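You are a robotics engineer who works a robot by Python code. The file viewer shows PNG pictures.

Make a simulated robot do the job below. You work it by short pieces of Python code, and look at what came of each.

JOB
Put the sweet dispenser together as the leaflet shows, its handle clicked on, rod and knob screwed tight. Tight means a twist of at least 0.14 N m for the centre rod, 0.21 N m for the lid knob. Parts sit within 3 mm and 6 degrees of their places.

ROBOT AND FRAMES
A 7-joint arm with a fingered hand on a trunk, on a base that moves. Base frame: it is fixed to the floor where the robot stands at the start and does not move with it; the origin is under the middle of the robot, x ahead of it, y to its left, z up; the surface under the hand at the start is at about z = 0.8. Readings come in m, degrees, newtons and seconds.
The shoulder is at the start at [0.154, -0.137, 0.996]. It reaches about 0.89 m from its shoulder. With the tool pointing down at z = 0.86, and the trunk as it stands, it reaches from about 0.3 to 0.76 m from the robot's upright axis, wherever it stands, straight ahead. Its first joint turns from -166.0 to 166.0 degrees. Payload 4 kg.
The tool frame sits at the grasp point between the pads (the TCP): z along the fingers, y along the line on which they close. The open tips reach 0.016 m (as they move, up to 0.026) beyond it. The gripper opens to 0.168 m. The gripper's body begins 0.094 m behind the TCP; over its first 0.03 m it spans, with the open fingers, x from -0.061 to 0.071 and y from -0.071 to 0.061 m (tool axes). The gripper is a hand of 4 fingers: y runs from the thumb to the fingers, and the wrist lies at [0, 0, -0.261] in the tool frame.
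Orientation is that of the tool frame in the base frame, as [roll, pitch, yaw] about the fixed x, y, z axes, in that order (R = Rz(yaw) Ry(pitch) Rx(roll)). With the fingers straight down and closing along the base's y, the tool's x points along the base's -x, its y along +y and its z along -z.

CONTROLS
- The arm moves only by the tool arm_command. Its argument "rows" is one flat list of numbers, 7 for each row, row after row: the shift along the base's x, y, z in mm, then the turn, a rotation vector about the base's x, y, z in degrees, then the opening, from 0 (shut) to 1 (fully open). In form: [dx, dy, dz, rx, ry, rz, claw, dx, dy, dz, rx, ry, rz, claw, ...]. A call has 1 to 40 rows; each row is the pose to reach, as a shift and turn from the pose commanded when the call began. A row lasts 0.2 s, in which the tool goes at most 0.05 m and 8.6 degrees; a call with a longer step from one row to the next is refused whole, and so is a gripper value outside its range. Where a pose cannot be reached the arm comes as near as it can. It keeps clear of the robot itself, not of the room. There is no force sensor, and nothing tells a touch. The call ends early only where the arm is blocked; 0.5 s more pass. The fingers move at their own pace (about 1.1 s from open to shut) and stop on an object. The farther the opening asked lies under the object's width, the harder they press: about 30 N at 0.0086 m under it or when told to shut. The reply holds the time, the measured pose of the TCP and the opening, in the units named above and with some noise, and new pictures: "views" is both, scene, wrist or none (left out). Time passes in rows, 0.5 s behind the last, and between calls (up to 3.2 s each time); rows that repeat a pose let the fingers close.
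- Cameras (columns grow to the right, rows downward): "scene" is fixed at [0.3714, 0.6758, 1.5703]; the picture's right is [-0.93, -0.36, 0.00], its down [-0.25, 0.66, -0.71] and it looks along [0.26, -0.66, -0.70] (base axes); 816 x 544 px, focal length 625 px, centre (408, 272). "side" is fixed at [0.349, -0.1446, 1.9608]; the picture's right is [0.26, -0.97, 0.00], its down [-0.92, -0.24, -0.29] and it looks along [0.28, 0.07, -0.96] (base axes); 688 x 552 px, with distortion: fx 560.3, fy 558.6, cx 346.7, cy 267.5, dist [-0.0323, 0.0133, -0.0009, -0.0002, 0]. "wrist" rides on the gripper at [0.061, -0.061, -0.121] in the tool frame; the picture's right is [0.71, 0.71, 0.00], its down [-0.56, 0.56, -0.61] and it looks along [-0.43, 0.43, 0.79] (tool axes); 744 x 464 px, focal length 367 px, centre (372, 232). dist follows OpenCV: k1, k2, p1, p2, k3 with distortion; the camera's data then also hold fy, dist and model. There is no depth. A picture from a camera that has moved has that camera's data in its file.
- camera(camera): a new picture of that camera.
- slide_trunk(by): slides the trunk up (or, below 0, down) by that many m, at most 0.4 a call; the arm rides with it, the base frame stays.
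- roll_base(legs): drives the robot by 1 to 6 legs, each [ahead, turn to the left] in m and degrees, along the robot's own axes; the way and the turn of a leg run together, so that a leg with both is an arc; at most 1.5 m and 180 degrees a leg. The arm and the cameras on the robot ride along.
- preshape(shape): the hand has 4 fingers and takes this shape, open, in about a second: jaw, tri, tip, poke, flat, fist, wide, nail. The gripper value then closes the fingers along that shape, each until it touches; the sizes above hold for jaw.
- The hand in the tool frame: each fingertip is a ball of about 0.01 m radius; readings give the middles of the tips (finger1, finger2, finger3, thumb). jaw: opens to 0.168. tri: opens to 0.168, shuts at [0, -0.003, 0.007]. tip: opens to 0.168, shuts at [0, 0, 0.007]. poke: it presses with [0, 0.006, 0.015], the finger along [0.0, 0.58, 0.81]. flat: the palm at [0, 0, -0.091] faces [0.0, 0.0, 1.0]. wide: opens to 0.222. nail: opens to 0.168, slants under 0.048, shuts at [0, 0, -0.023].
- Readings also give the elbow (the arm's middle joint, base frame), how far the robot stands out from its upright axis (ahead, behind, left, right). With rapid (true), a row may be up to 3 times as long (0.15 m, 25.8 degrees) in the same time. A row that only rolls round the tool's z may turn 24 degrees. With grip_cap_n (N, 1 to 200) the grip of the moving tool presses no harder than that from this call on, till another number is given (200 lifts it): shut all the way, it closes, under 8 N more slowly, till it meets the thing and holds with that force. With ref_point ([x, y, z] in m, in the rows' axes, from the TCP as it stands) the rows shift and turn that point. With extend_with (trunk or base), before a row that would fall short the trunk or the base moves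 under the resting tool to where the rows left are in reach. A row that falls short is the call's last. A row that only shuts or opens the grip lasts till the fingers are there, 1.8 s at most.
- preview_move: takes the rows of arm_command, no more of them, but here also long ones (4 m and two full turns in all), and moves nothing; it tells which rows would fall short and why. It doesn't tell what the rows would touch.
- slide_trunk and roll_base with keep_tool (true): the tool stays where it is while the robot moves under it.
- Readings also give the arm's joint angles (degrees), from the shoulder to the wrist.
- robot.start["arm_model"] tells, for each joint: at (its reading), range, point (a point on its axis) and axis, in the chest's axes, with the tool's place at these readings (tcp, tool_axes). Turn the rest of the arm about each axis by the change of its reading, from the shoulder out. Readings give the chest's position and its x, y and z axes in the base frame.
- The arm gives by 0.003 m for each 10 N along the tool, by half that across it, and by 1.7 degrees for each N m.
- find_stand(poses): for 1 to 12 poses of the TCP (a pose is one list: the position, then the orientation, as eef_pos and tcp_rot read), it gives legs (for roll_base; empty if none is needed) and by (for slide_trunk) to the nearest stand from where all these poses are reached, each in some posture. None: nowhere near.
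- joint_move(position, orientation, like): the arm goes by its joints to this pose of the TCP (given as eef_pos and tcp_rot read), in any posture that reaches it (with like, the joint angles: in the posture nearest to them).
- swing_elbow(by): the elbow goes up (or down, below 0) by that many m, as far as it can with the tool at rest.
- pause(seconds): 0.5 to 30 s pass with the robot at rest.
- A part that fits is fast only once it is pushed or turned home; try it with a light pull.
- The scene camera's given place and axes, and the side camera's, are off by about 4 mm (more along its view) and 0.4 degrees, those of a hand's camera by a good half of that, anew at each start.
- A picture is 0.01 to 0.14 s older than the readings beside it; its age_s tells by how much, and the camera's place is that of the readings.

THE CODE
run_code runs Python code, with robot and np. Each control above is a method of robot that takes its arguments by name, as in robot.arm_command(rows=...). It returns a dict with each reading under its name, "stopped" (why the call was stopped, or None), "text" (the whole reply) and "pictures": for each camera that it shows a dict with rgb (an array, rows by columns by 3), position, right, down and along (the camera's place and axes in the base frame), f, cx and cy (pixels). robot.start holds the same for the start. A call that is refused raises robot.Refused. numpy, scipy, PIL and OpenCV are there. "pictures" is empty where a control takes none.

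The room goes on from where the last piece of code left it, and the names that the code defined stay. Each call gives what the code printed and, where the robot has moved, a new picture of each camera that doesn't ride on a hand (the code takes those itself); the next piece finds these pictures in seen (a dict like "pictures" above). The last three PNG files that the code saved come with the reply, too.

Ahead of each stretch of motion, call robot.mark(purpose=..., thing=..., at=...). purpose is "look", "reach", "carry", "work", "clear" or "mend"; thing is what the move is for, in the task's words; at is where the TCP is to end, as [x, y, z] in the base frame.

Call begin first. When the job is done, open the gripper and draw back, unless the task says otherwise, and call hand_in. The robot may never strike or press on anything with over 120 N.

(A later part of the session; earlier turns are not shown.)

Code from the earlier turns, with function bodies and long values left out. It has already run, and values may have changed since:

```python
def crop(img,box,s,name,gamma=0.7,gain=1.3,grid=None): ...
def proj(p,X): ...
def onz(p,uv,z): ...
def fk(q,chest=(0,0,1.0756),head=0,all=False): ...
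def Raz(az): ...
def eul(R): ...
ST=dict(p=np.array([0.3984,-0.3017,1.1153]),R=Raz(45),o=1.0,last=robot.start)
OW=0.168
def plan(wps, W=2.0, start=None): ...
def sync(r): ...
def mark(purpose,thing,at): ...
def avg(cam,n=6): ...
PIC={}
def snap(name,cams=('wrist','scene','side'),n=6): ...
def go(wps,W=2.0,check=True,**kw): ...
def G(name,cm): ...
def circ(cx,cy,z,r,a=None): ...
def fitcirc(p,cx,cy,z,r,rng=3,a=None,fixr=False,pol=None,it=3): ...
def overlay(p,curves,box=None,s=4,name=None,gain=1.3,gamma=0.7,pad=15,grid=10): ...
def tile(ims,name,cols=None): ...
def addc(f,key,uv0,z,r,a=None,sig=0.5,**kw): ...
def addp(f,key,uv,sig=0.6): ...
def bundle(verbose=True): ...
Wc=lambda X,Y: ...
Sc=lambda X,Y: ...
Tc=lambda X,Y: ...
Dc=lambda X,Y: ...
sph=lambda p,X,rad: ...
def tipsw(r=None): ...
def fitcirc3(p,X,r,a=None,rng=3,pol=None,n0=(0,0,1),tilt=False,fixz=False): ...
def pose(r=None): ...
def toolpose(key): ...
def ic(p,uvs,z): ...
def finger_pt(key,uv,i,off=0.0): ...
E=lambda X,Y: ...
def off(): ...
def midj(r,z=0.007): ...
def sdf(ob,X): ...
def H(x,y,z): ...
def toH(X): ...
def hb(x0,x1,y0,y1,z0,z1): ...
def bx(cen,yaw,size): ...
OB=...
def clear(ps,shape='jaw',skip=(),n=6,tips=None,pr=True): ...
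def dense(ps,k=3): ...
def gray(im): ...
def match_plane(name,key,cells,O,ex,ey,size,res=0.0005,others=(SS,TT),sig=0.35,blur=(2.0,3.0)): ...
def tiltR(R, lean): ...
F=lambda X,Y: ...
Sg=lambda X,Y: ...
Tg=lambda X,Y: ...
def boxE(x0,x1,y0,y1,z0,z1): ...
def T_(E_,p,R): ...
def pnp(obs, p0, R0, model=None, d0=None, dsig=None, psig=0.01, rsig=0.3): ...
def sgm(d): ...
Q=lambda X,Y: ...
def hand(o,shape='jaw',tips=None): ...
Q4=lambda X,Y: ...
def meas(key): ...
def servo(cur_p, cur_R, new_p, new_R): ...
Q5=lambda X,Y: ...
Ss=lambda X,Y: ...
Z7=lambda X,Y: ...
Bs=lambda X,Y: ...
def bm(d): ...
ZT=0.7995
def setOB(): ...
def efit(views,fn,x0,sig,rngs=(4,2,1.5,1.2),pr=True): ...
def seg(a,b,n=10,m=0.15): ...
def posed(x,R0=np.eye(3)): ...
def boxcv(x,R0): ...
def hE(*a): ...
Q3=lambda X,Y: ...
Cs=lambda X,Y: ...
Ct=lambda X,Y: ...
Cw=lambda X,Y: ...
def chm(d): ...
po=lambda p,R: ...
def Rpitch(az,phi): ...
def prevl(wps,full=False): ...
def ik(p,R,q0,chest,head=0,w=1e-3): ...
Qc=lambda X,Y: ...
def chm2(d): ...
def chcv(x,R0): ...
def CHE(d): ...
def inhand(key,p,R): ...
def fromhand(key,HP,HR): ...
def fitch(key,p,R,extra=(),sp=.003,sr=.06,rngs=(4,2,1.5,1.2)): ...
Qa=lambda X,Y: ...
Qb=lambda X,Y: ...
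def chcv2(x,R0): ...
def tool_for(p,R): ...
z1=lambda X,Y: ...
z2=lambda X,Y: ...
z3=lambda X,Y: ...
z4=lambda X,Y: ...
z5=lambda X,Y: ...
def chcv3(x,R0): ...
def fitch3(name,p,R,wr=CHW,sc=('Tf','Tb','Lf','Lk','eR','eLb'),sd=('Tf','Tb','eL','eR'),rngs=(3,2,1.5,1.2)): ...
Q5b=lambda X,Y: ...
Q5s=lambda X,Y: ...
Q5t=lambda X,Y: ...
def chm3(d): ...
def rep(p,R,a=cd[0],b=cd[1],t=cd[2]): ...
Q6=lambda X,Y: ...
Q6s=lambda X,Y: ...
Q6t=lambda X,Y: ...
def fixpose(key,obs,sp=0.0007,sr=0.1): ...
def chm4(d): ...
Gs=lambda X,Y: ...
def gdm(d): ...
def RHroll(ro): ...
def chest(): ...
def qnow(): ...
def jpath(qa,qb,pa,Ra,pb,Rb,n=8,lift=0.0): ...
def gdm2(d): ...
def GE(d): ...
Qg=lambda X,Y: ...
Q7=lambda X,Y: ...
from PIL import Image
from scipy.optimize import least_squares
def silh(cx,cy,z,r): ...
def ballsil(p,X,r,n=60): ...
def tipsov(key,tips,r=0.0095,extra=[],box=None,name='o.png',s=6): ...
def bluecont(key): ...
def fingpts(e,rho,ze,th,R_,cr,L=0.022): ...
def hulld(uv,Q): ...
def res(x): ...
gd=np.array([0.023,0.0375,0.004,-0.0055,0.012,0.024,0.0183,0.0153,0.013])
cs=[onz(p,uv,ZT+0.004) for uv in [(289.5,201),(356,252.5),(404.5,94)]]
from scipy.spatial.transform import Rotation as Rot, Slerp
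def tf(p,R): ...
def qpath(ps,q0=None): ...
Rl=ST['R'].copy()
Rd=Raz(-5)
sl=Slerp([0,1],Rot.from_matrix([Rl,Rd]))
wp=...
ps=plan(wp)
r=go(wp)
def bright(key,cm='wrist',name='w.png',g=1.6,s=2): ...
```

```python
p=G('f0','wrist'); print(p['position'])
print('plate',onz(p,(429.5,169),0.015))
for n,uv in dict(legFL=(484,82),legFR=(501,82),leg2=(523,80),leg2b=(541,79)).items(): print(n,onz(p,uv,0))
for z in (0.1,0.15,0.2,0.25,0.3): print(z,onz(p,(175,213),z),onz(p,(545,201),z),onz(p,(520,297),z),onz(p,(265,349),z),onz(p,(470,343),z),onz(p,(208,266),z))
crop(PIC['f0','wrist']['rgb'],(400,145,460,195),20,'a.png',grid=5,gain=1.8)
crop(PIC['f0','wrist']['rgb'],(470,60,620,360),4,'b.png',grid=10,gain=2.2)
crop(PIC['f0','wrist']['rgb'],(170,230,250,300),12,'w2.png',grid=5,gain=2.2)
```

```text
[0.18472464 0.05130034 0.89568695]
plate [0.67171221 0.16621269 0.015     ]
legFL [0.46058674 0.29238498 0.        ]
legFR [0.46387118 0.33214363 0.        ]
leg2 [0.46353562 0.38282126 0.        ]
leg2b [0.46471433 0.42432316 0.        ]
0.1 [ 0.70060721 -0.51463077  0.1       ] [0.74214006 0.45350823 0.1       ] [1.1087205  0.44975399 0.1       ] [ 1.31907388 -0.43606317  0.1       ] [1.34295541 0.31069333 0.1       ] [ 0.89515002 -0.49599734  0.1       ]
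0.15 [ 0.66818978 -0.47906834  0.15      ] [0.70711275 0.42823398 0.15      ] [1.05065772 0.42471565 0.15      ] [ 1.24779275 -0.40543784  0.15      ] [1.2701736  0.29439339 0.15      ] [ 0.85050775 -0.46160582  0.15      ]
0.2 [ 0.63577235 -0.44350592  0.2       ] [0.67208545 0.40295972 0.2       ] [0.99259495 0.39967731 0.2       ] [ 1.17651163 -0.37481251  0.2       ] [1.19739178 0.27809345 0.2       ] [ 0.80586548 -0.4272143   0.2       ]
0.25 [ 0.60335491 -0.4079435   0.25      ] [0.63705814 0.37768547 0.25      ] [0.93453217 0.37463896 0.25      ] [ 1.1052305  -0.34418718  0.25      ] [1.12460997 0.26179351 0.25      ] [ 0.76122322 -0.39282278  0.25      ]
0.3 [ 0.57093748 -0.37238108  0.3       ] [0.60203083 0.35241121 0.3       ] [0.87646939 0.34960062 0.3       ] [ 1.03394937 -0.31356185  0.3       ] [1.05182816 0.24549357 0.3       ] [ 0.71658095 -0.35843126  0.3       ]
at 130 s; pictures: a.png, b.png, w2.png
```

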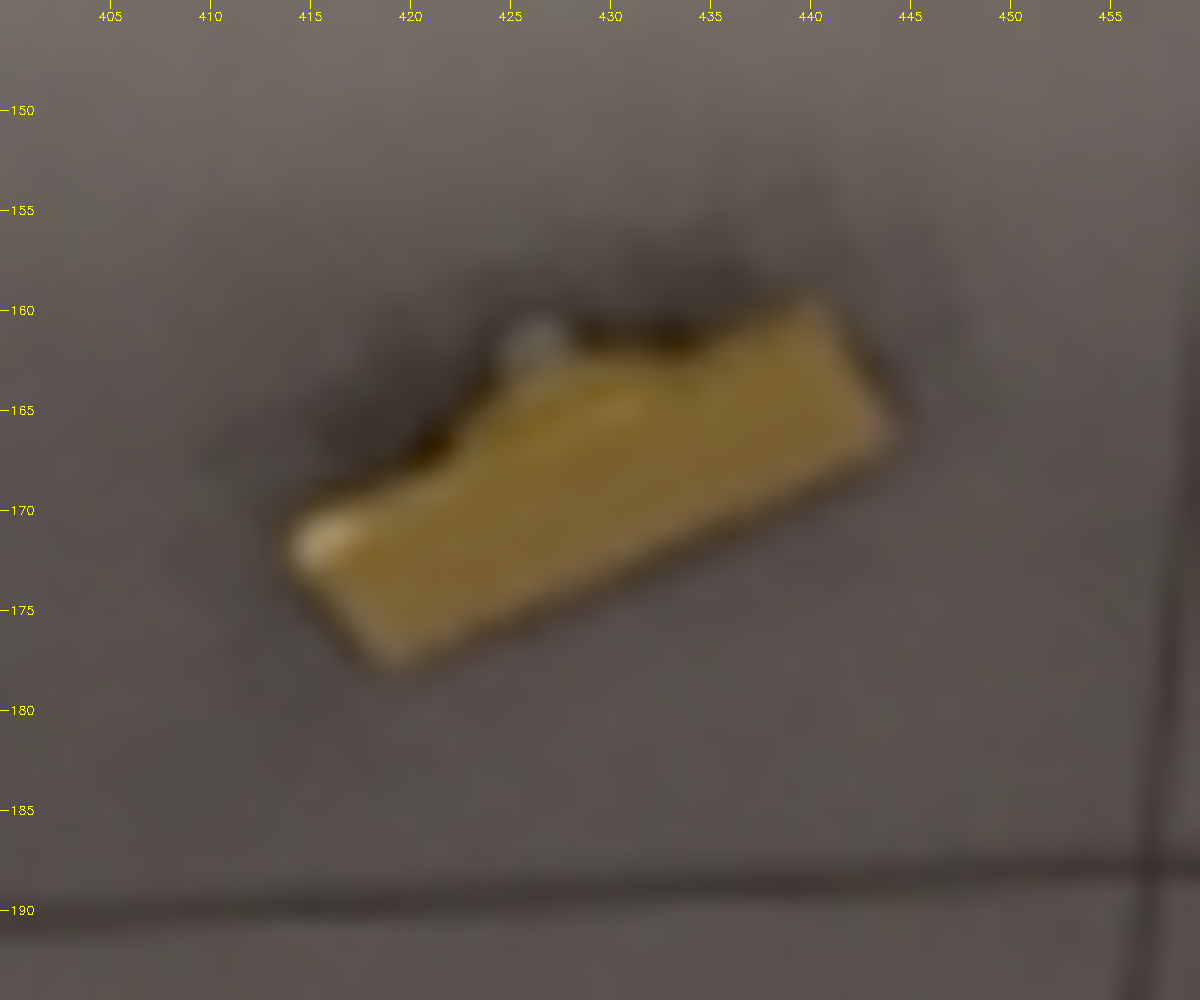

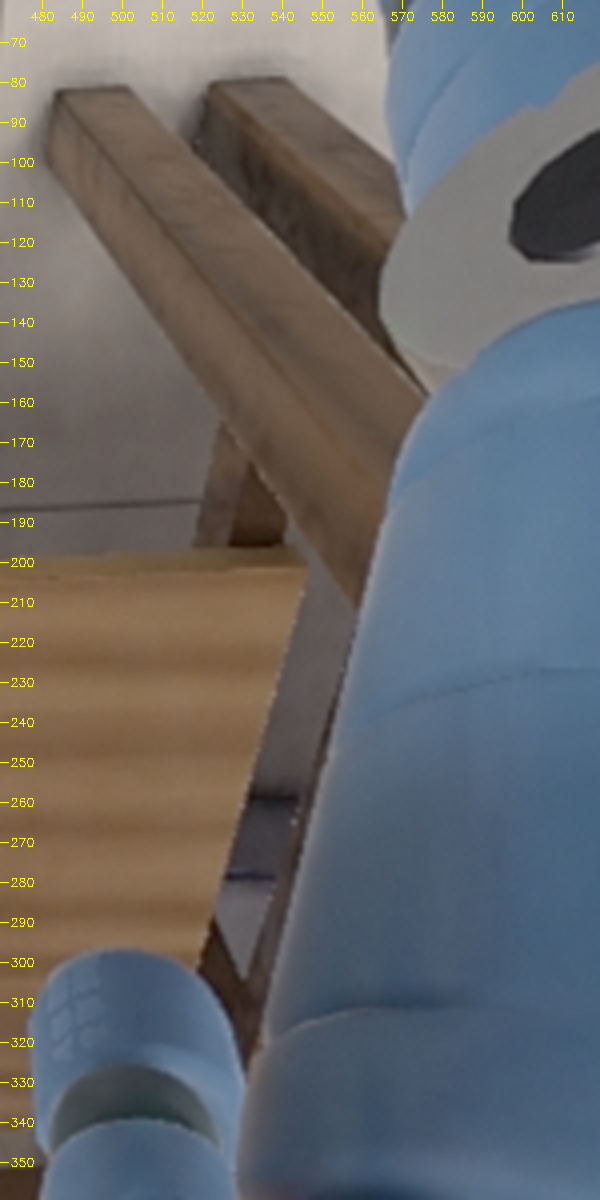

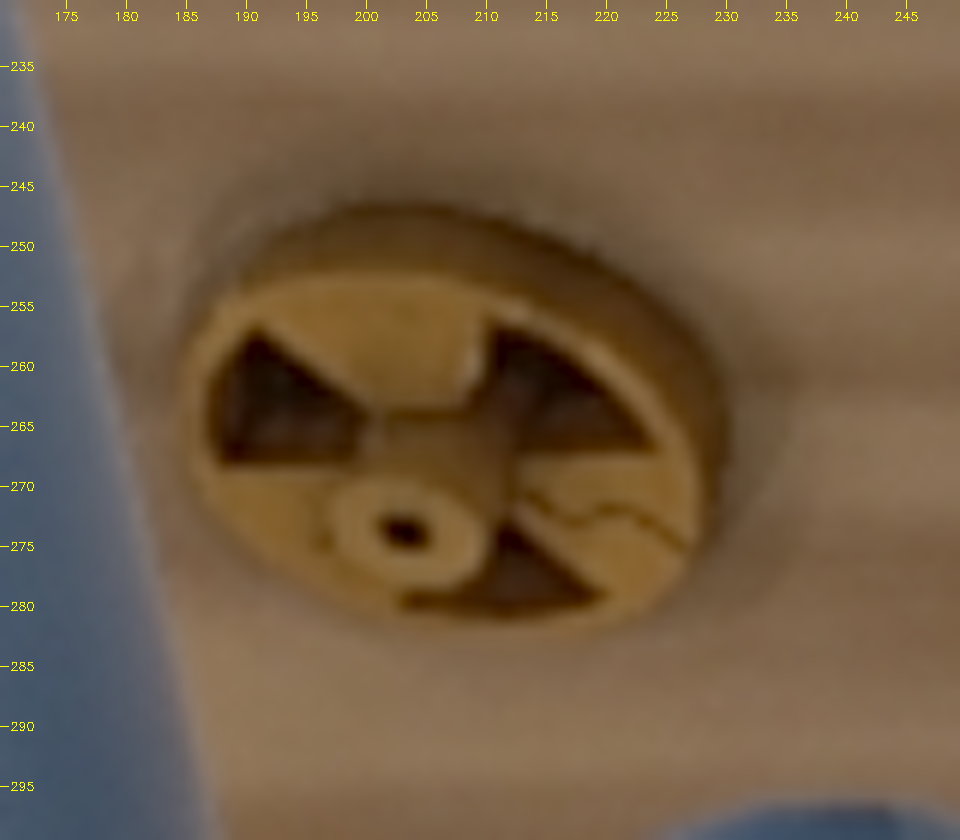

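```python
mark('mend','coin plate (pick it up from the floor)',[0.66,0.17,0.03])
r=robot.slide_trunk(by=-0.35); sync(r); print({k:r[k] for k in ('eef_pos','tcp_rot','joint angles','elbow','chest position','stopped','clock','trunk travel left (down, up)')}); print(ST['p'],ST['o'])
snap('f1'); bright('f1')
```

```text
{'eef_pos': [0.2689, 0.0408, 0.4305], 'tcp_rot': [179.9, 0.0, 130.1], 'joint angles': [53.2, -86.3, 31.4, 124.1, 0.1, 24.4, -7.3], 'elbow': [0.1418, -0.042, 0.9368], 'chest position': [-0.1584, 0.0006, 0.7316], 'stopped': None, 'clock': 135.8, 'trunk travel left (down, up)': [-0.215, 0.375]}
[0.2689 0.0408 0.4305] 1.0
at 136 s; pictures: scene, side, w.png
```

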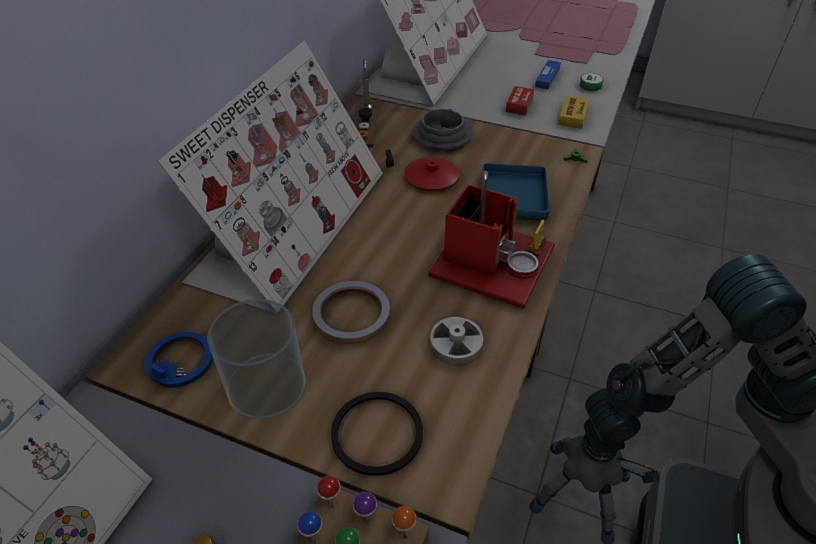

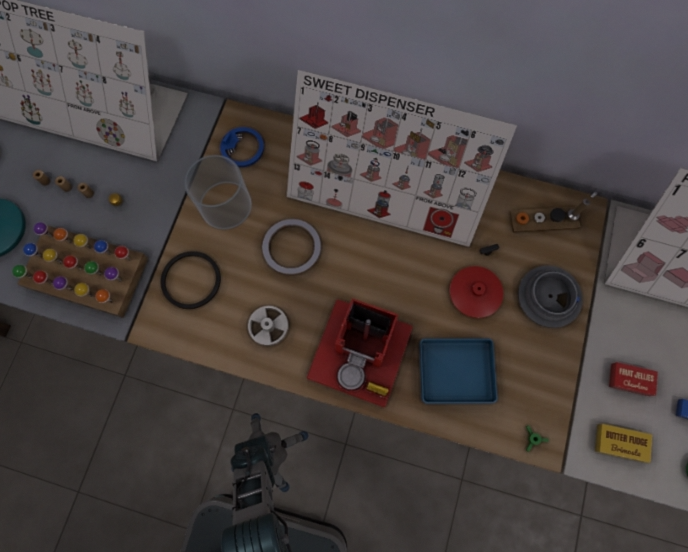

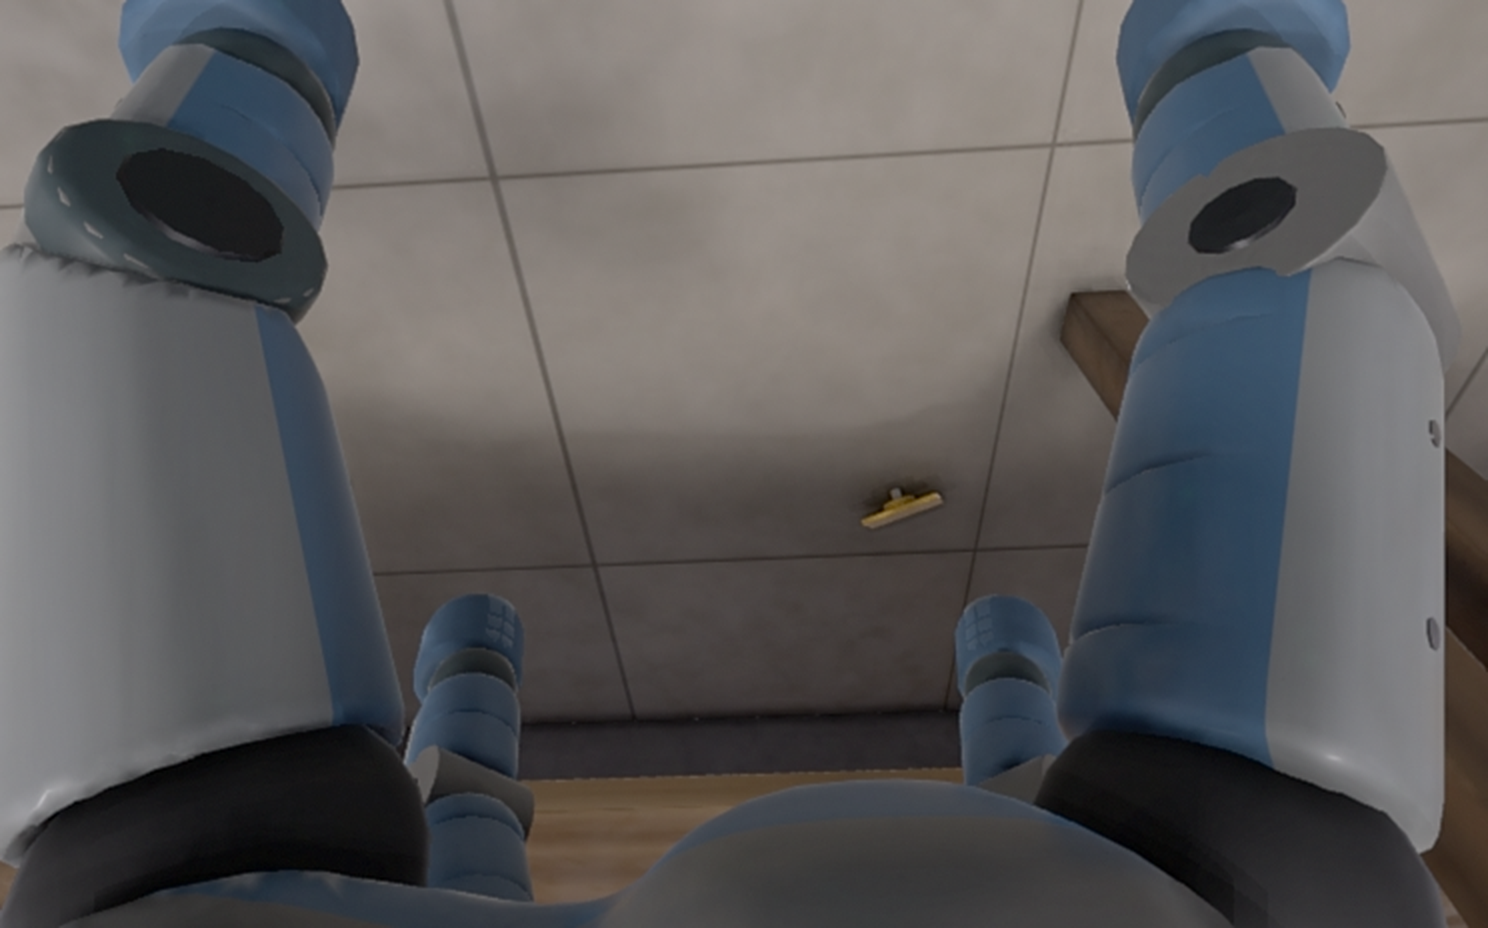

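```python
p0=G('f0','wrist'); p1=G('f1','wrist')
crop(PIC['f1','wrist']['rgb'],(422,235,482,275),20,'a.png',grid=5,gain=1.8)
crop(PIC['f1','wrist']['rgb'],(260,350,500,450),6,'b.png',grid=10,gain=2.4)
crop(PIC['f0','wrist']['rgb'],(260,330,500,450),6,'w2.png',grid=10,gain=2.4)
def ray(p,uv):
    d=onz(p,uv,p['position'][2]-0.1)-np.array(p['position']); return np.array(p['position']),d/np.linalg.norm(d)
def edge2(pa,uva,pb,uvb):
    (a,da),(b,db)=ray(pa,uva),ray(pb,uvb)
    t=np.linalg.solve(np.array([[da[0],-db[0]],[da[2],-db[2]]]),(b-a)[[0,2]]); return a+t[0]*da
print('shelf low edge',edge2(p0,(372,203.5),p1,(300,389.5)))
print('wall',onz(p1,(317,359),0),onz(p1,(473,355),0))
for uv in ((300,356),(300,394)):
    a,d=ray(p0,uv); print(uv,[np.round(a+d*(x-a[0])/d[0],3) for x in (0.405,0.44,0.46,0.48)])
```

```text
Traceback (most recent call last):
  File "code97", line 6, in ray
    d=onz(p,uv,p['position'][2]-0.1)-np.array(p['position']); return np.array(p['position']),d/np.linalg.norm(d)
      ~~~^^^^^^^^^^^^^^^^^^^^^^^^^^^
  File "code3", line 25, in onz
    d=ray(p,uv); t=(z-p['position'][2])/d[...,2]; return p['position']+d*np.asarray(t)[...,None]
  File "code97", line 6, in ray
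    d=onz(p,uv,p['position'][2]-0.1)-np.array(p['position']); return np.array(p['position']),d/np.linalg.norm(d)
      ~~~^^^^^^^^^^^^^^^^^^^^^^^^^^^
  File "code3", line 25, in onz
    d=ray(p,uv); t=(z-p['position'][2])/d[...,2]; return p['position']+d*np.asarray(t)[...,None]
RecursionError: maximum recursion depth exceeded
at 136 s; pictures: a.png, b.png, w2.png
```

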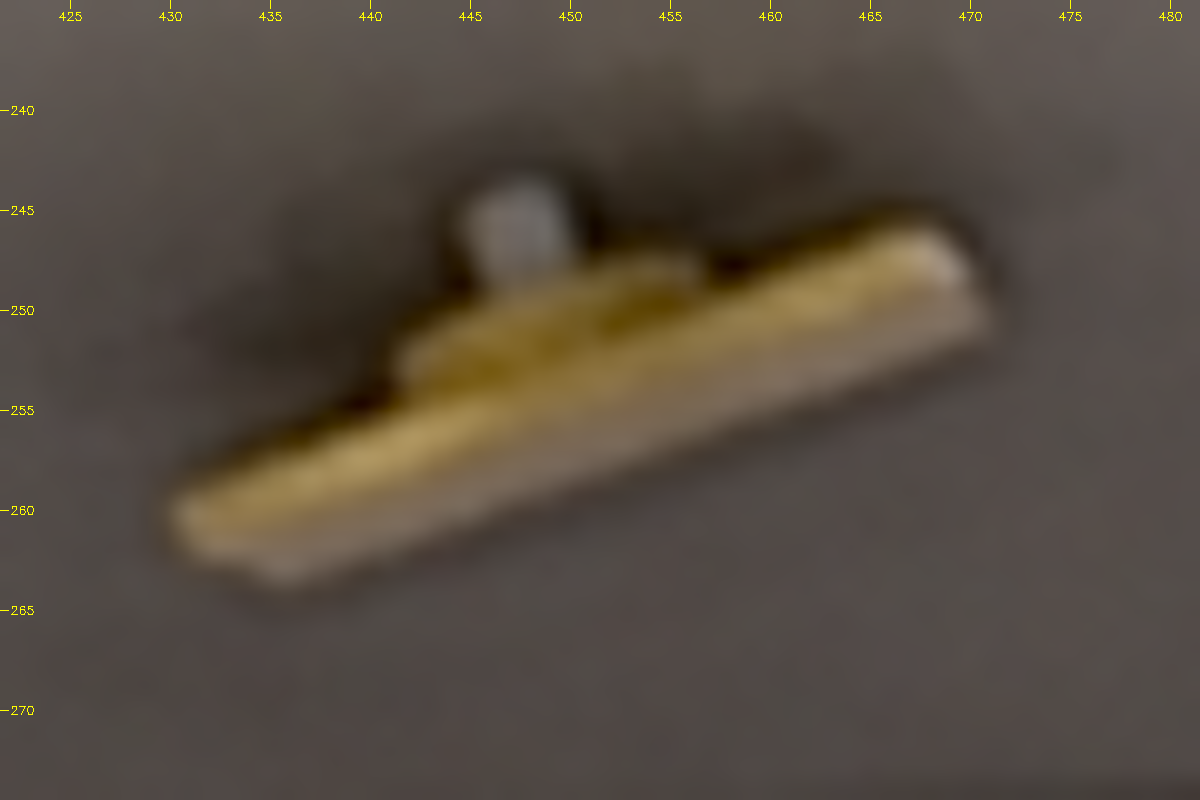

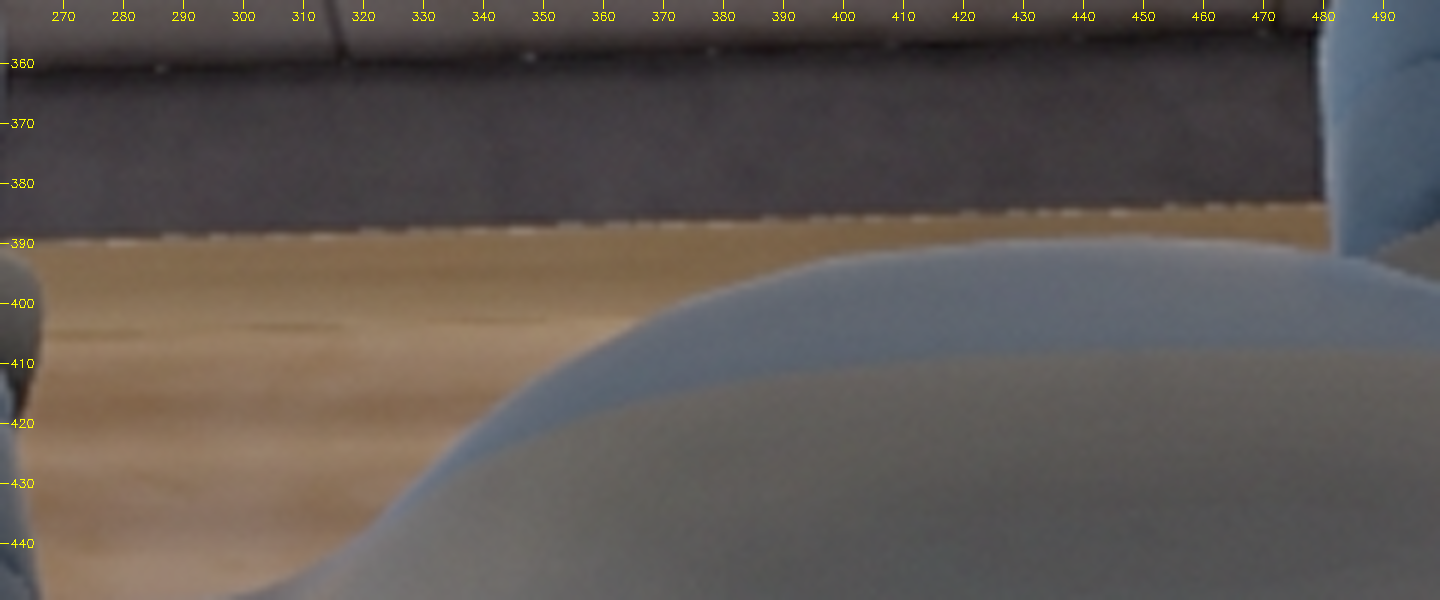

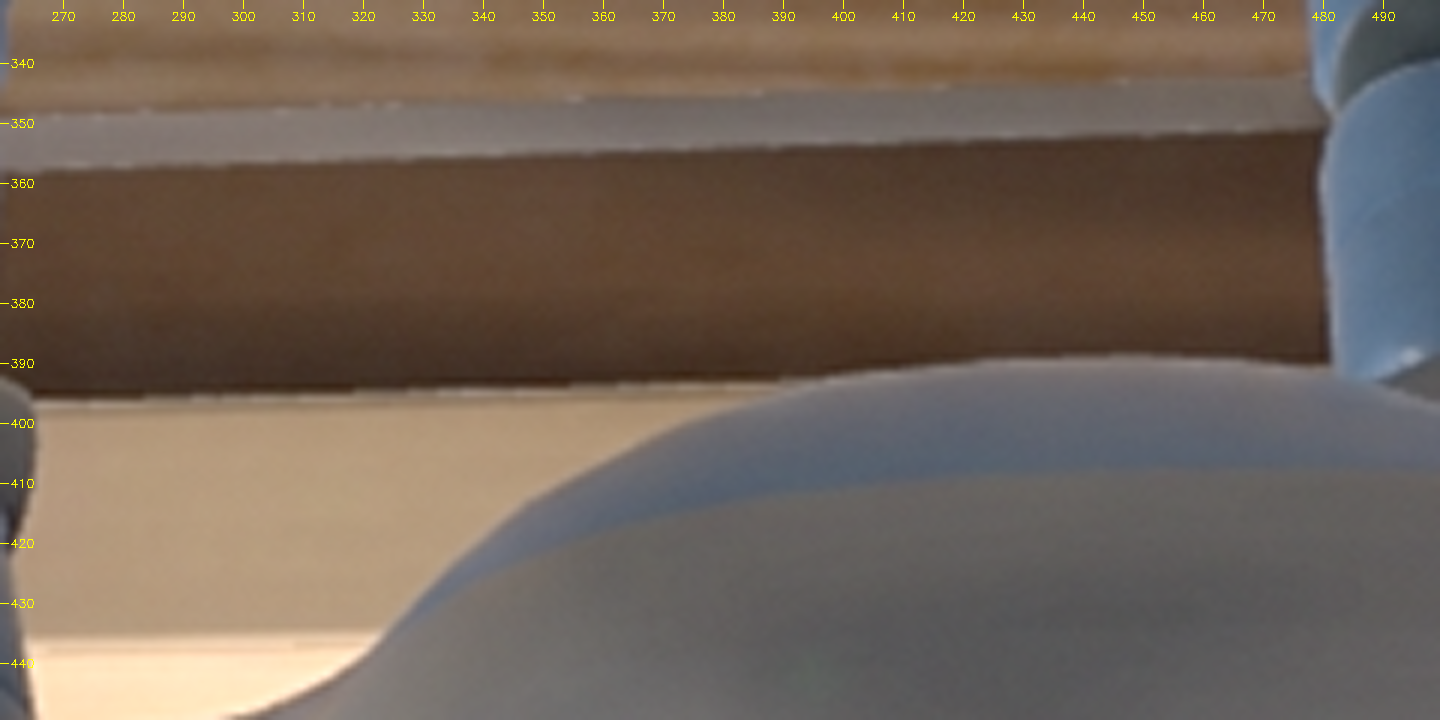

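```python
def ray(p,uv):
    uv=np.asarray(uv,float); fx=p.get('fx',p['f']); fy=p.get('fy',p['f'])
    xd=(uv[...,0]-p['cx'])/fx; yd=(uv[...,1]-p['cy'])/fy; x,y=xd,yd
    if p.get('dist') is not None:
        k1,k2,p1_,p2_,k3=p['dist']
        for _ in range(10):
            r2=x*x+y*y; k=1+k1*r2+k2*r2**2+k3*r2**3
            x,y=(xd-2*p1_*x*y-p2_*(r2+2*x*x))/k,(yd-p1_*(r2+2*y*y)-2*p2_*x*y)/k
    Rc=np.array([p['right'],p['down'],p['along']],float)
    d=np.stack([x,y,np.ones_like(x)],-1)@np.linalg.inv(Rc).T
    return d/np.linalg.norm(d,axis=-1,keepdims=True)
for k in (('f0','wrist'),('f0','scene'),('f0','side')):
    p=G(*k); print(proj(p,onz(p,np.array([[100.,50],[600,400]]),0.0)))
p=G('g2','wrist'); print(onz(p,(289.5,201),ZT+0.004),cs[0])
def edge2(pa,uva,pb,uvb):
    a,da,b,db=np.array(pa['position']),ray(pa,uva),np.array(pb['position']),ray(pb,uvb)
    t=np.linalg.solve(np.array([[da[0],-db[0]],[da[2],-db[2]]]),(b-a)[[0,2]]); return a+t[0]*da
print('shelf low edge',edge2(p0,(372,203.5),p1,(300,389)),'top',edge2(p0,(372,208),p1,(300,404)))
print('wall',onz(p1,(317,359),0),onz(p1,(473,355),0))
for uv in ((300,357),(300,395.5),(300,437)):
    a,d=np.array(p0['position']),ray(p0,uv); print(uv,[np.round(a+d*(x-a[0])/d[0],3) for x in (0.405,0.44,0.46,0.48)])
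tau=np.arctan2(0.020,0.0255)
def platepose(x,tau=tau):
    # x: low-edge centre (x,y), azimuth of down-slope direction
    az=x[2]; e=np.array([np.cos(az),np.sin(az),0]); up=np.array([0,0,1.])
    X=e*np.cos(tau)-up*np.sin(tau); Z=-e*np.sin(tau)-up*np.cos(tau); R=np.c_[X,np.cross(Z,X),Z]
    return np.array([x[0],x[1],0])-R@np.array([0.023,0,0.004]),R
ob=[(p0,(-0.023,s*0.0375,0.002),uv) for s,uv in ((1,(414.5,171)),(-1,(440.5,160)))]+[(p0,(0.023,s*0.0375,0),uv) for s,uv in ((1,(419,178.5)),(-1,(444.5,166.5)))]
ob+=[(p1,(-0.023,s*0.0375,0.002),uv) for s,uv in ((1,(430.5,261)),(-1,(469,246.7)))]+[(p1,(0.023,s*0.0375,0),uv) for s,uv in ((1,(435,264)),(-1,(471.3,251)))]
def res(x):
    P_,R_=platepose(x); return np.concatenate([proj(p,(P_+R_@np.array(m))[None])[0]-uv for p,m,uv in ob])
s=least_squares(res,[0.69,0.17,0.4]); print(s.x,np.degrees(s.x[2]),np.round(s.fun,1)); fx_=s.x.copy()
P_,R_=platepose(fx_)
a=overlay(p1,T_(GE(gd),P_,R_),s=16,name='a.png',pad=8)
```

```text
[[ 99.5  49.5]
 [599.5 399.5]]
[[ 99.5  49.5]
 [599.5 399.5]]
[[ 99.5  49.5]
 [599.5 399.5]]
[0.44342851 0.18464322 0.8035    ] [0.44377358 0.18455784 0.8035    ]
shelf low edge [0.55178138 0.02020464 0.34138627] top [0.54967569 0.02039982 0.35887911]
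wall [ 1.01744544 -0.16449685  0.        ] [1.03358559 0.23754781 0.        ]
(300, 357) [array([ 0.405, -0.017,  0.749]), array([ 0.44 , -0.028,  0.725]), array([ 0.46 , -0.034,  0.712]), array([ 0.48 , -0.041,  0.699])]
(300, 395.5) [array([ 0.405, -0.013,  0.776]), array([ 0.44 , -0.023,  0.757]), array([ 0.46 , -0.029,  0.747]), array([ 0.48 , -0.035,  0.736])]
(300, 437) [array([ 0.405, -0.009,  0.801]), array([ 0.44 , -0.018,  0.786]), array([ 0.46 , -0.024,  0.778]), array([ 0.48 , -0.029,  0.769])]
[0.68661715 0.17033639 0.38860894] 22.2656521775379 [-0.9  0.8 -0.2  0.2 -0.9 -0.7 -0.8  0.3  0.5 -0.4 -0.1  0.2  1.1 -0.3  0.7 -0. ]
at 136 s; pictures: a.png
```

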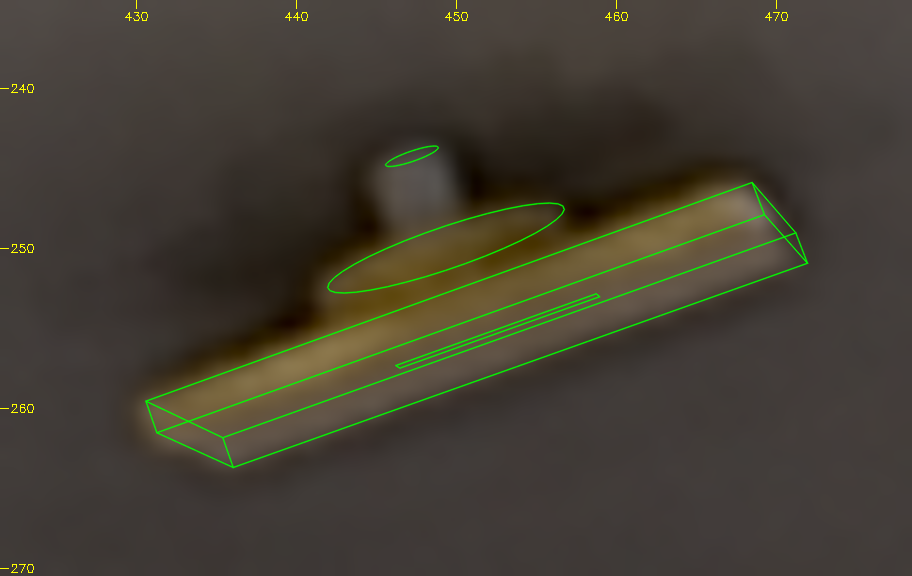

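```python
_ray0=ray
def ray(p,uv): return _ray0(p,np.asarray(uv,float)+0.5)
p=G('g2','wrist'); print(onz(p,(289.5,201),ZT+0.004),cs[0])
OB['floor']=bx((0.5,0,-0.05),0,(3,3,0.1)) if False else ('box',np.array([0.5,0,-0.05]),np.eye(3),np.array([2,2,0.05]))
OB['shelf']=('box',np.array([0.76,-0.1,0.35]),np.eye(3),np.array([0.215,0.45,0.012]))
OB['leg']=('box',np.array([0.482,0.36,0.4]),np.eye(3),np.array([0.024,0.07,0.39]))
OB['apron']=('box',np.array([0.72,-0.1,0.735]),np.eye(3),np.array([0.28,1.0,0.04]))
def pinchpose(P_,R_,pitch=44,side=1,lift=0.001):
    e=R_[:,0].copy(); e[2]=0; e/=np.linalg.norm(e); up=np.array([0,0,1.]); a=np.radians(pitch)
    z=e*np.cos(a)-up*np.sin(a); y=e*np.sin(a)+up*np.cos(a); Rt=np.c_[np.cross(y,z),y,z]
    b=P_+R_@np.array([-0.0125,side*0.0275,0.002-lift])
    return b-z*0.007,Rt
pg,Rg=pinchpose(P_,R_); print(pg,eul(Rg), P_)
ch,hd=chest(); ch2=ch-np.array([0,0,0.213])
q,e=ik(pg,Rg,np.array([0,-20,60,60,0,0,0.]),ch2,hd); print(q,e)
out=fk(q,ch2,hd,all=True); print([np.round(o,3) for o in out] if isinstance(out,(list,tuple)) else np.round(out,3))
tipsT=lambda w:[[0.124,0,-0.012],[0,w/2+0.0093,0.007],[-0.124,0,-0.012],[0,-w/2-0.0093,0.007]]
clear([(pg,Rg,0.01/OW)],tips=tipsT(0.01))
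print(robot.start['arm_model']['range'])
```

```text
[0.44377358 0.18455784 0.8035    ] [0.44377358 0.18455784 0.8035    ]
[0.66823988 0.1330965  0.02913164] [134.           0.         112.26565218] [0.67215343 0.16441452 0.01734163]
[  5.  -13.8 101.7  45.5 -10.1 -12.1 -11.8] 0.0
[array([0.668, 0.134, 0.029]), array([[-0.38 ,  0.644,  0.665],
       [ 0.925,  0.264,  0.273],
       [ 0.   ,  0.718, -0.696]]), array([[-0.098,  0.   ,  0.359],
       [ 0.067, -0.015,  0.439],
       [ 0.067, -0.015,  0.519],
       [ 0.314,  0.022,  0.43 ],
       [ 0.457,  0.044,  0.272],
       [ 0.494,  0.063,  0.21 ],
       [ 0.541,  0.082,  0.161]])]
clear: floor 3.3(r0,f3), shelf 69.2(r0,f5), leg 105.3(r0,f0), apron 416.6(r0,f5), table 481.1(r0,f5), wheel 521.6(r0,f5)
[[-164.0, 164.0], [-135.0, 135.0], [-84.0, 118.0], [2.0, 147.0], [-84.0, 84.0], [-115.0, 115.0], [-172.0, 172.0]]
at 136 s; pictures: none, as the robot has not moved
```

```python
r=robot.slide_trunk(by=-0.21); sync(r)
r=robot.preshape(shape='tip'); sync(r); ST['o']=1.0
print({k:r[k] for k in ('eef_pos','tcp_rot','joint angles','elbow','chest position','stopped','clock','fingertips','trunk travel left (down, up)')})
pre=pg-Rg[:,2]*0.045
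sl=Slerp([0,1],Rot.from_matrix([ST['R'],Rg]))
wp=[(np.array([0.46,0.07,0.14]),sl(0.75).as_matrix(),0.03,0.8),(pg-Rg[:,2]*0.045-np.array([0.06,0.025,-0.02]),Rg,0.012,0.7),(pre,Rg,0.012,0.4)]
ps=plan(wp); print(len(ps)); print(np.round(qpath(ps),0)[::2]); print(prevl(wp+[(pg,Rg,0.012,0.4)])); clear(dense(ps),tips=tipsT(0.03))
```

```text
{'eef_pos': [0.269, 0.04, 0.22], 'tcp_rot': [179.9, 0.0, 130.1], 'joint angles': [54.4, -87.6, 32.4, 123.0, 0.1, 24.4, -7.2], 'elbow': [0.1414, -0.0427, 0.7288], 'chest position': [-0.1583, 0.0014, 0.5239], 'stopped': None, 'clock': 139.8, 'fingertips': [[0.1229, 0.0001, -0.0114], [-0.0001, 0.094, 0.007], [-0.1235, 0.0005, -0.0124], [-0.0003, -0.0934, 0.0072]], 'trunk travel left (down, up)': [-0.005, 0.585]}
17
[[ 55. -87.  33. 123.   0.  23.  -7.   0.]
 [ 56. -86.  40. 118.  -0.  11.  -7.   0.]
 [ 58. -84.  49. 112.  -0.  -3.  -6.   0.]
 [ 57. -81.  60. 103.  -1. -15.  -4.   0.]
 [ 53. -76.  70.  92.  -1. -20.  -3.   0.]
 [ 48. -69.  80.  79.  -2. -22.  -3.   0.]
 [ 42. -61.  88.  67.  -2. -20.  -3.   0.]
 [ 35. -54.  93.  57.  -3. -16.  -4.   0.]
 [ 32. -49.  96.  51.  -4. -13.  -4.   0.]]
(18, 'every row is in reach')
clear: floor 27.8(r50,f3), shelf 57.5(r50,f5), leg 72.6(r37,f0), apron 206.5(r0,f5), table 244.5(r0,f5), plate 305.9(r0,f5)
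at 140 s; pictures: scene, side
```

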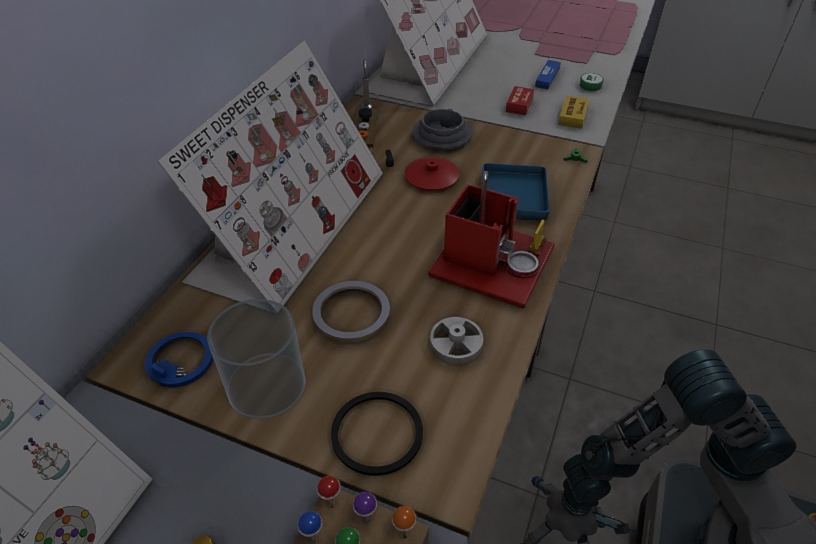

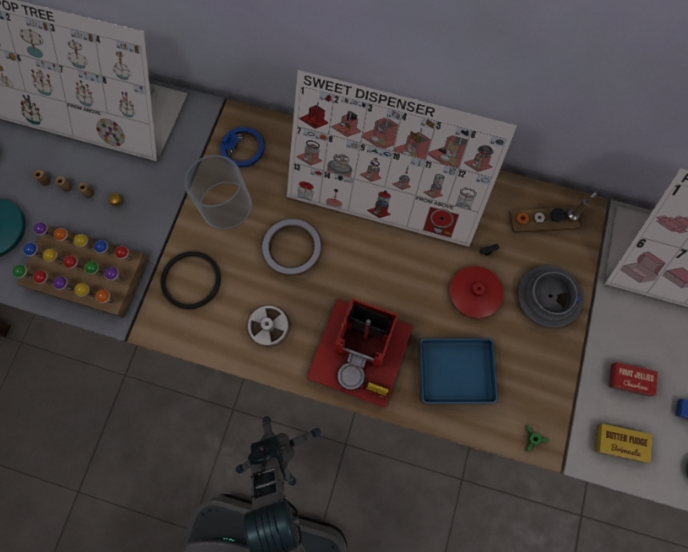

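```python
def boxd(X,o):
    d=np.abs((X-o[1])@o[2])-o[3]; return np.linalg.norm(np.maximum(d,0),axis=-1)+np.minimum(d.max(-1),0)
def armclear(ps,names=('shelf','leg','apron','table'),q0=None):
    ch,hd=chest(); best={}
    for i,q in enumerate(qpath(ps,q0)):
        J=fk(q[:7],ch,hd,all=True)[2]; X=np.vstack([np.linspace(J[k],J[k+1],5) for k in range(2,6)])
        for n in names: best[n]=min(best.get(n,9),boxd(X,OB[n]).min())
    return {k:round(v,3) for k,v in best.items()}
ac=armclear(ps); print(ac)
if min(ac.values())>0.09:
    r=go(wp,grip_cap_n=20); print(r['fingertips'],r['elbow'],r['chest position'])
    snap('f2',cams=('wrist',)); bright('f2')
    p=G('f2','wrist'); overlay(p,T_(GE(gd),P_,R_),s=6,name='a.png',pad=25)
```

```text
{'shelf': np.float64(0.119), 'leg': np.float64(0.221), 'apron': np.float64(0.231), 'table': np.float64(0.233)}
t 143.8 pos [0.6382, 0.1202, 0.0615] rot [134.1, 0.2, 112.3] open 0.0117 q [30.8, -48.2, 94.3, 53.4, -3.7, -13.5, -4.6] stopped None err mm [-0.1 -0.6  1.1] deg 0.23
[[0.1242, -0.0003, -0.0129], [-0.0003, 0.0149, 0.007], [-0.1252, 0.0001, -0.0135], [0.0001, -0.015, 0.007]] [0.2928, -0.0058, 0.4631] [-0.1586, 0.0007, 0.5196]
at 144 s; pictures: scene, side, w.png, a.png
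```

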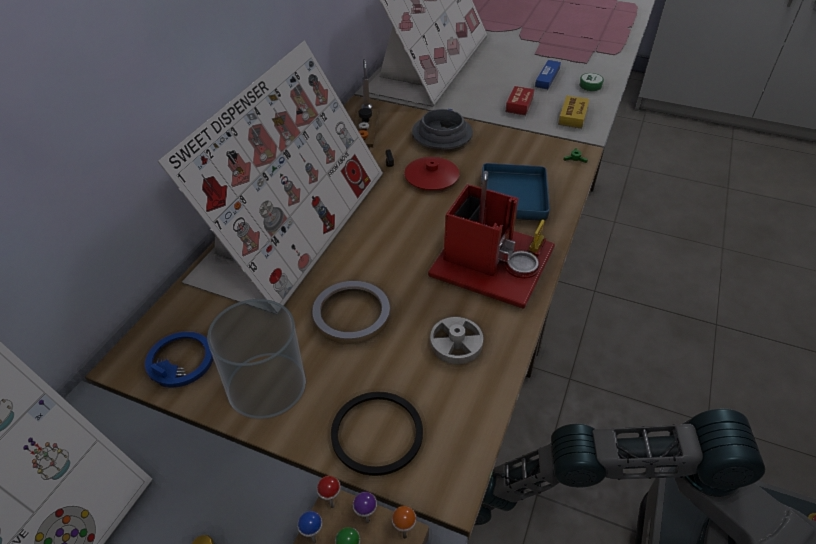

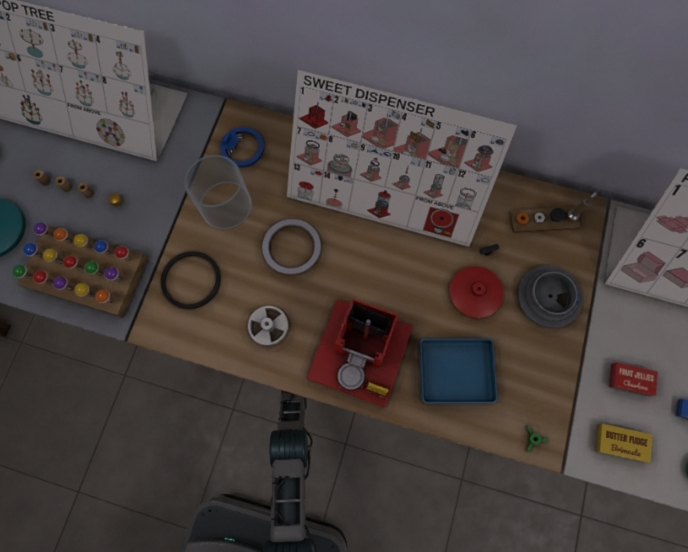

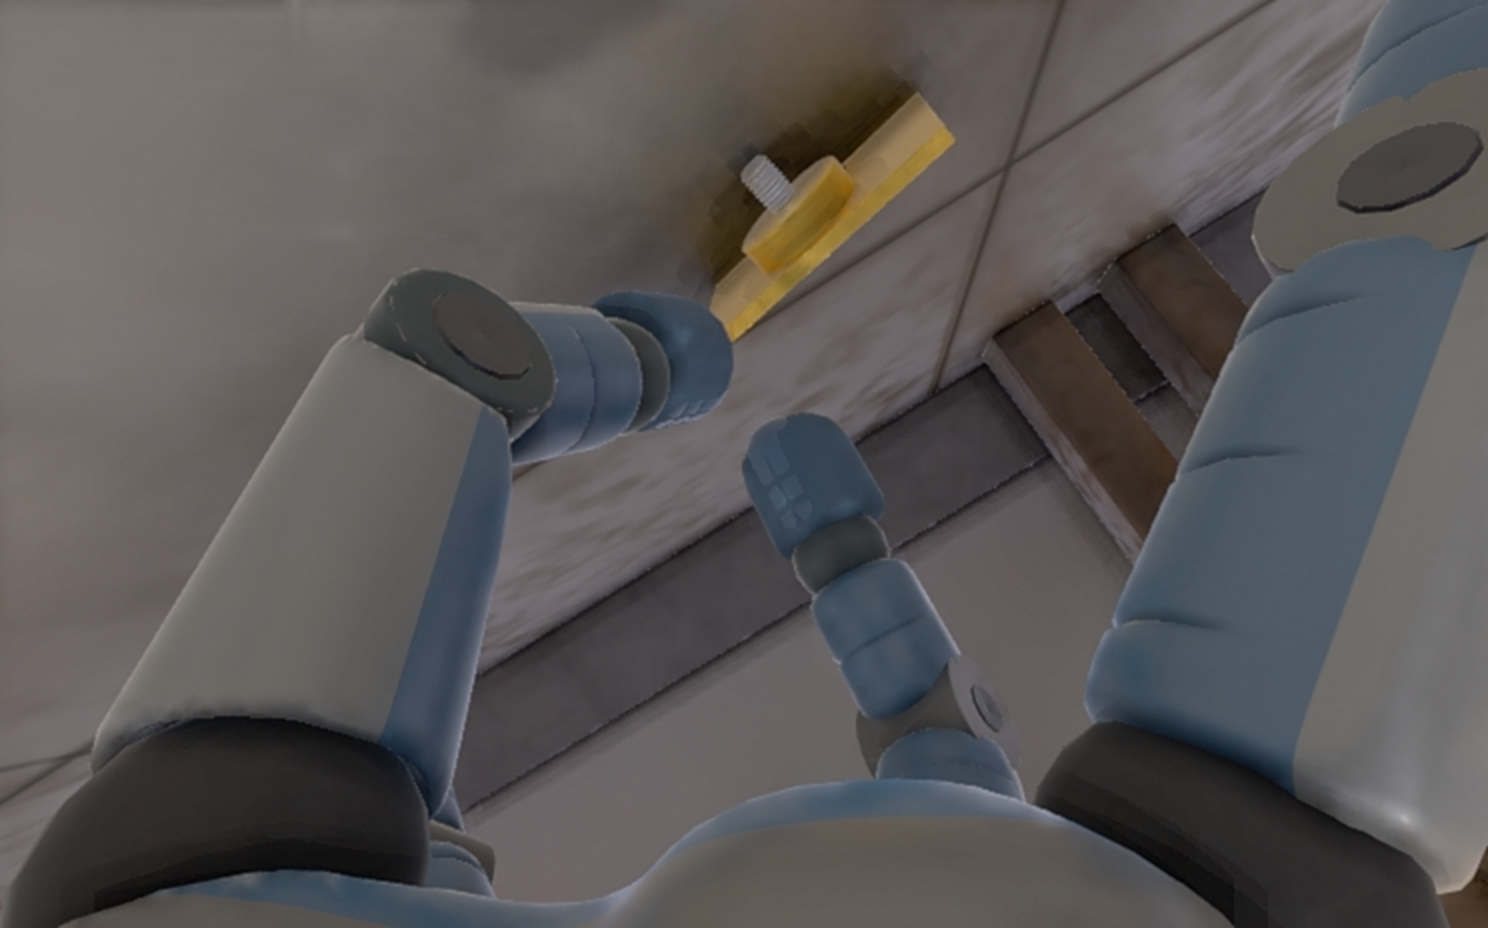

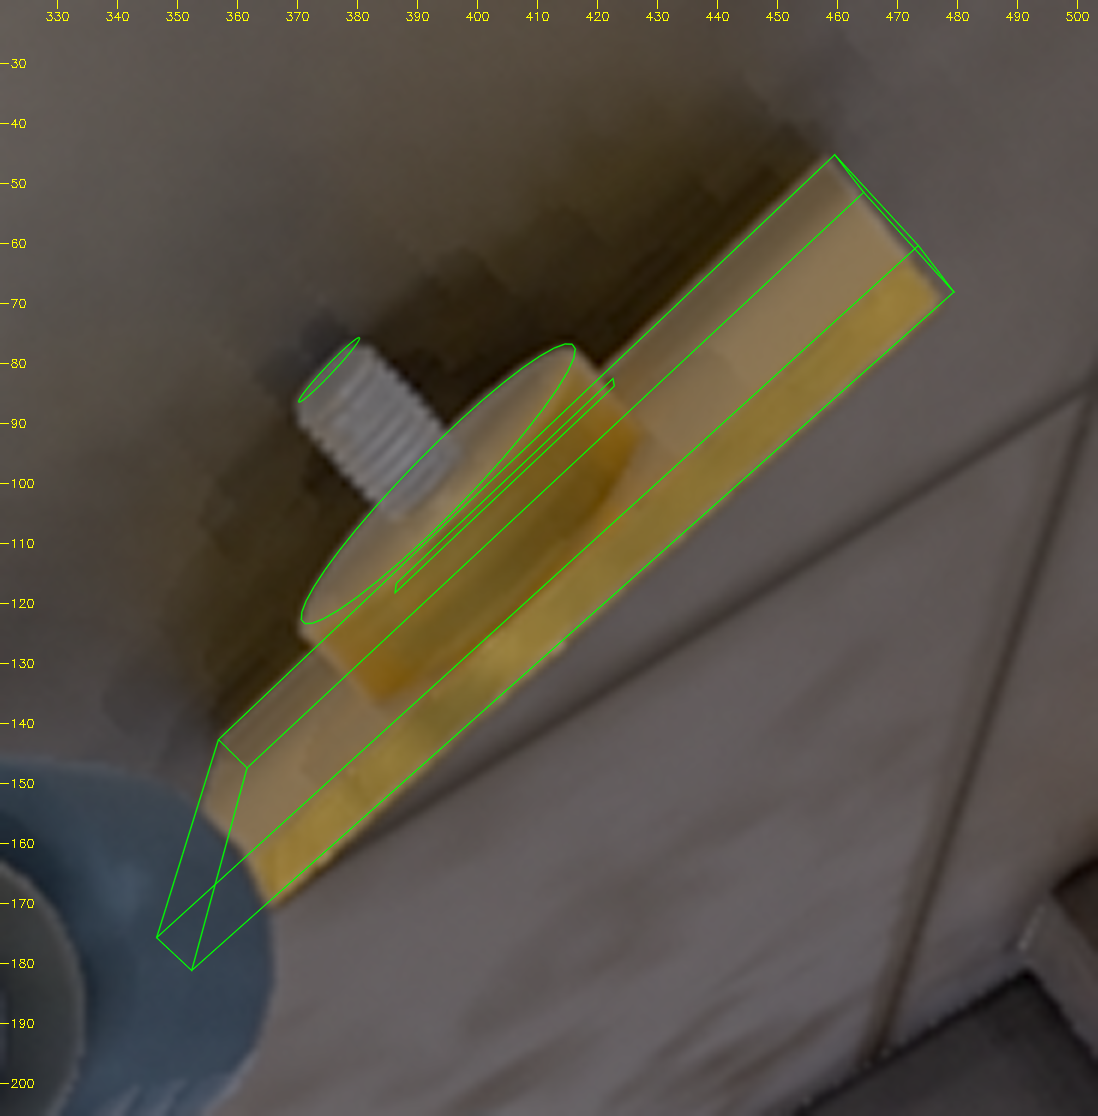

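```python
tp,tR=toolpose(('f2','wrist')); print(tp-ST['p'])
off=ST['p']-tp
pg2=pg+off+np.array([0,0,0.0003])+R_[:,0]*0.0005
r=go([(pg2-R_[:,0]*0.022,Rg,0.012,0.2),(pg2,Rg,0.012,0.1)])
snap('f3',cams=('wrist',)); p=G('f3','wrist'); overlay(p,T_(GE(gd),P_,R_),s=5,name='a.png',pad=25)
print(r['fingertips'])
```

```text
[-0.00165973  0.00128429  0.00021917]
t 146.0 pos [0.6702, 0.1319, 0.0291] rot [134.2, 0.1, 112.2] open 0.0117 q [16.3, -29.4, 107.5, 33.0, -6.8, -5.9, -7.6] stopped None err mm [-0.1 -0.1  0.2] deg 0.23
[[0.1242, -0.0003, -0.0129], [-0.0003, 0.0149, 0.007], [-0.1252, 0.0001, -0.0135], [0.0001, -0.015, 0.007]]
at 146 s; pictures: scene, side, a.png
```

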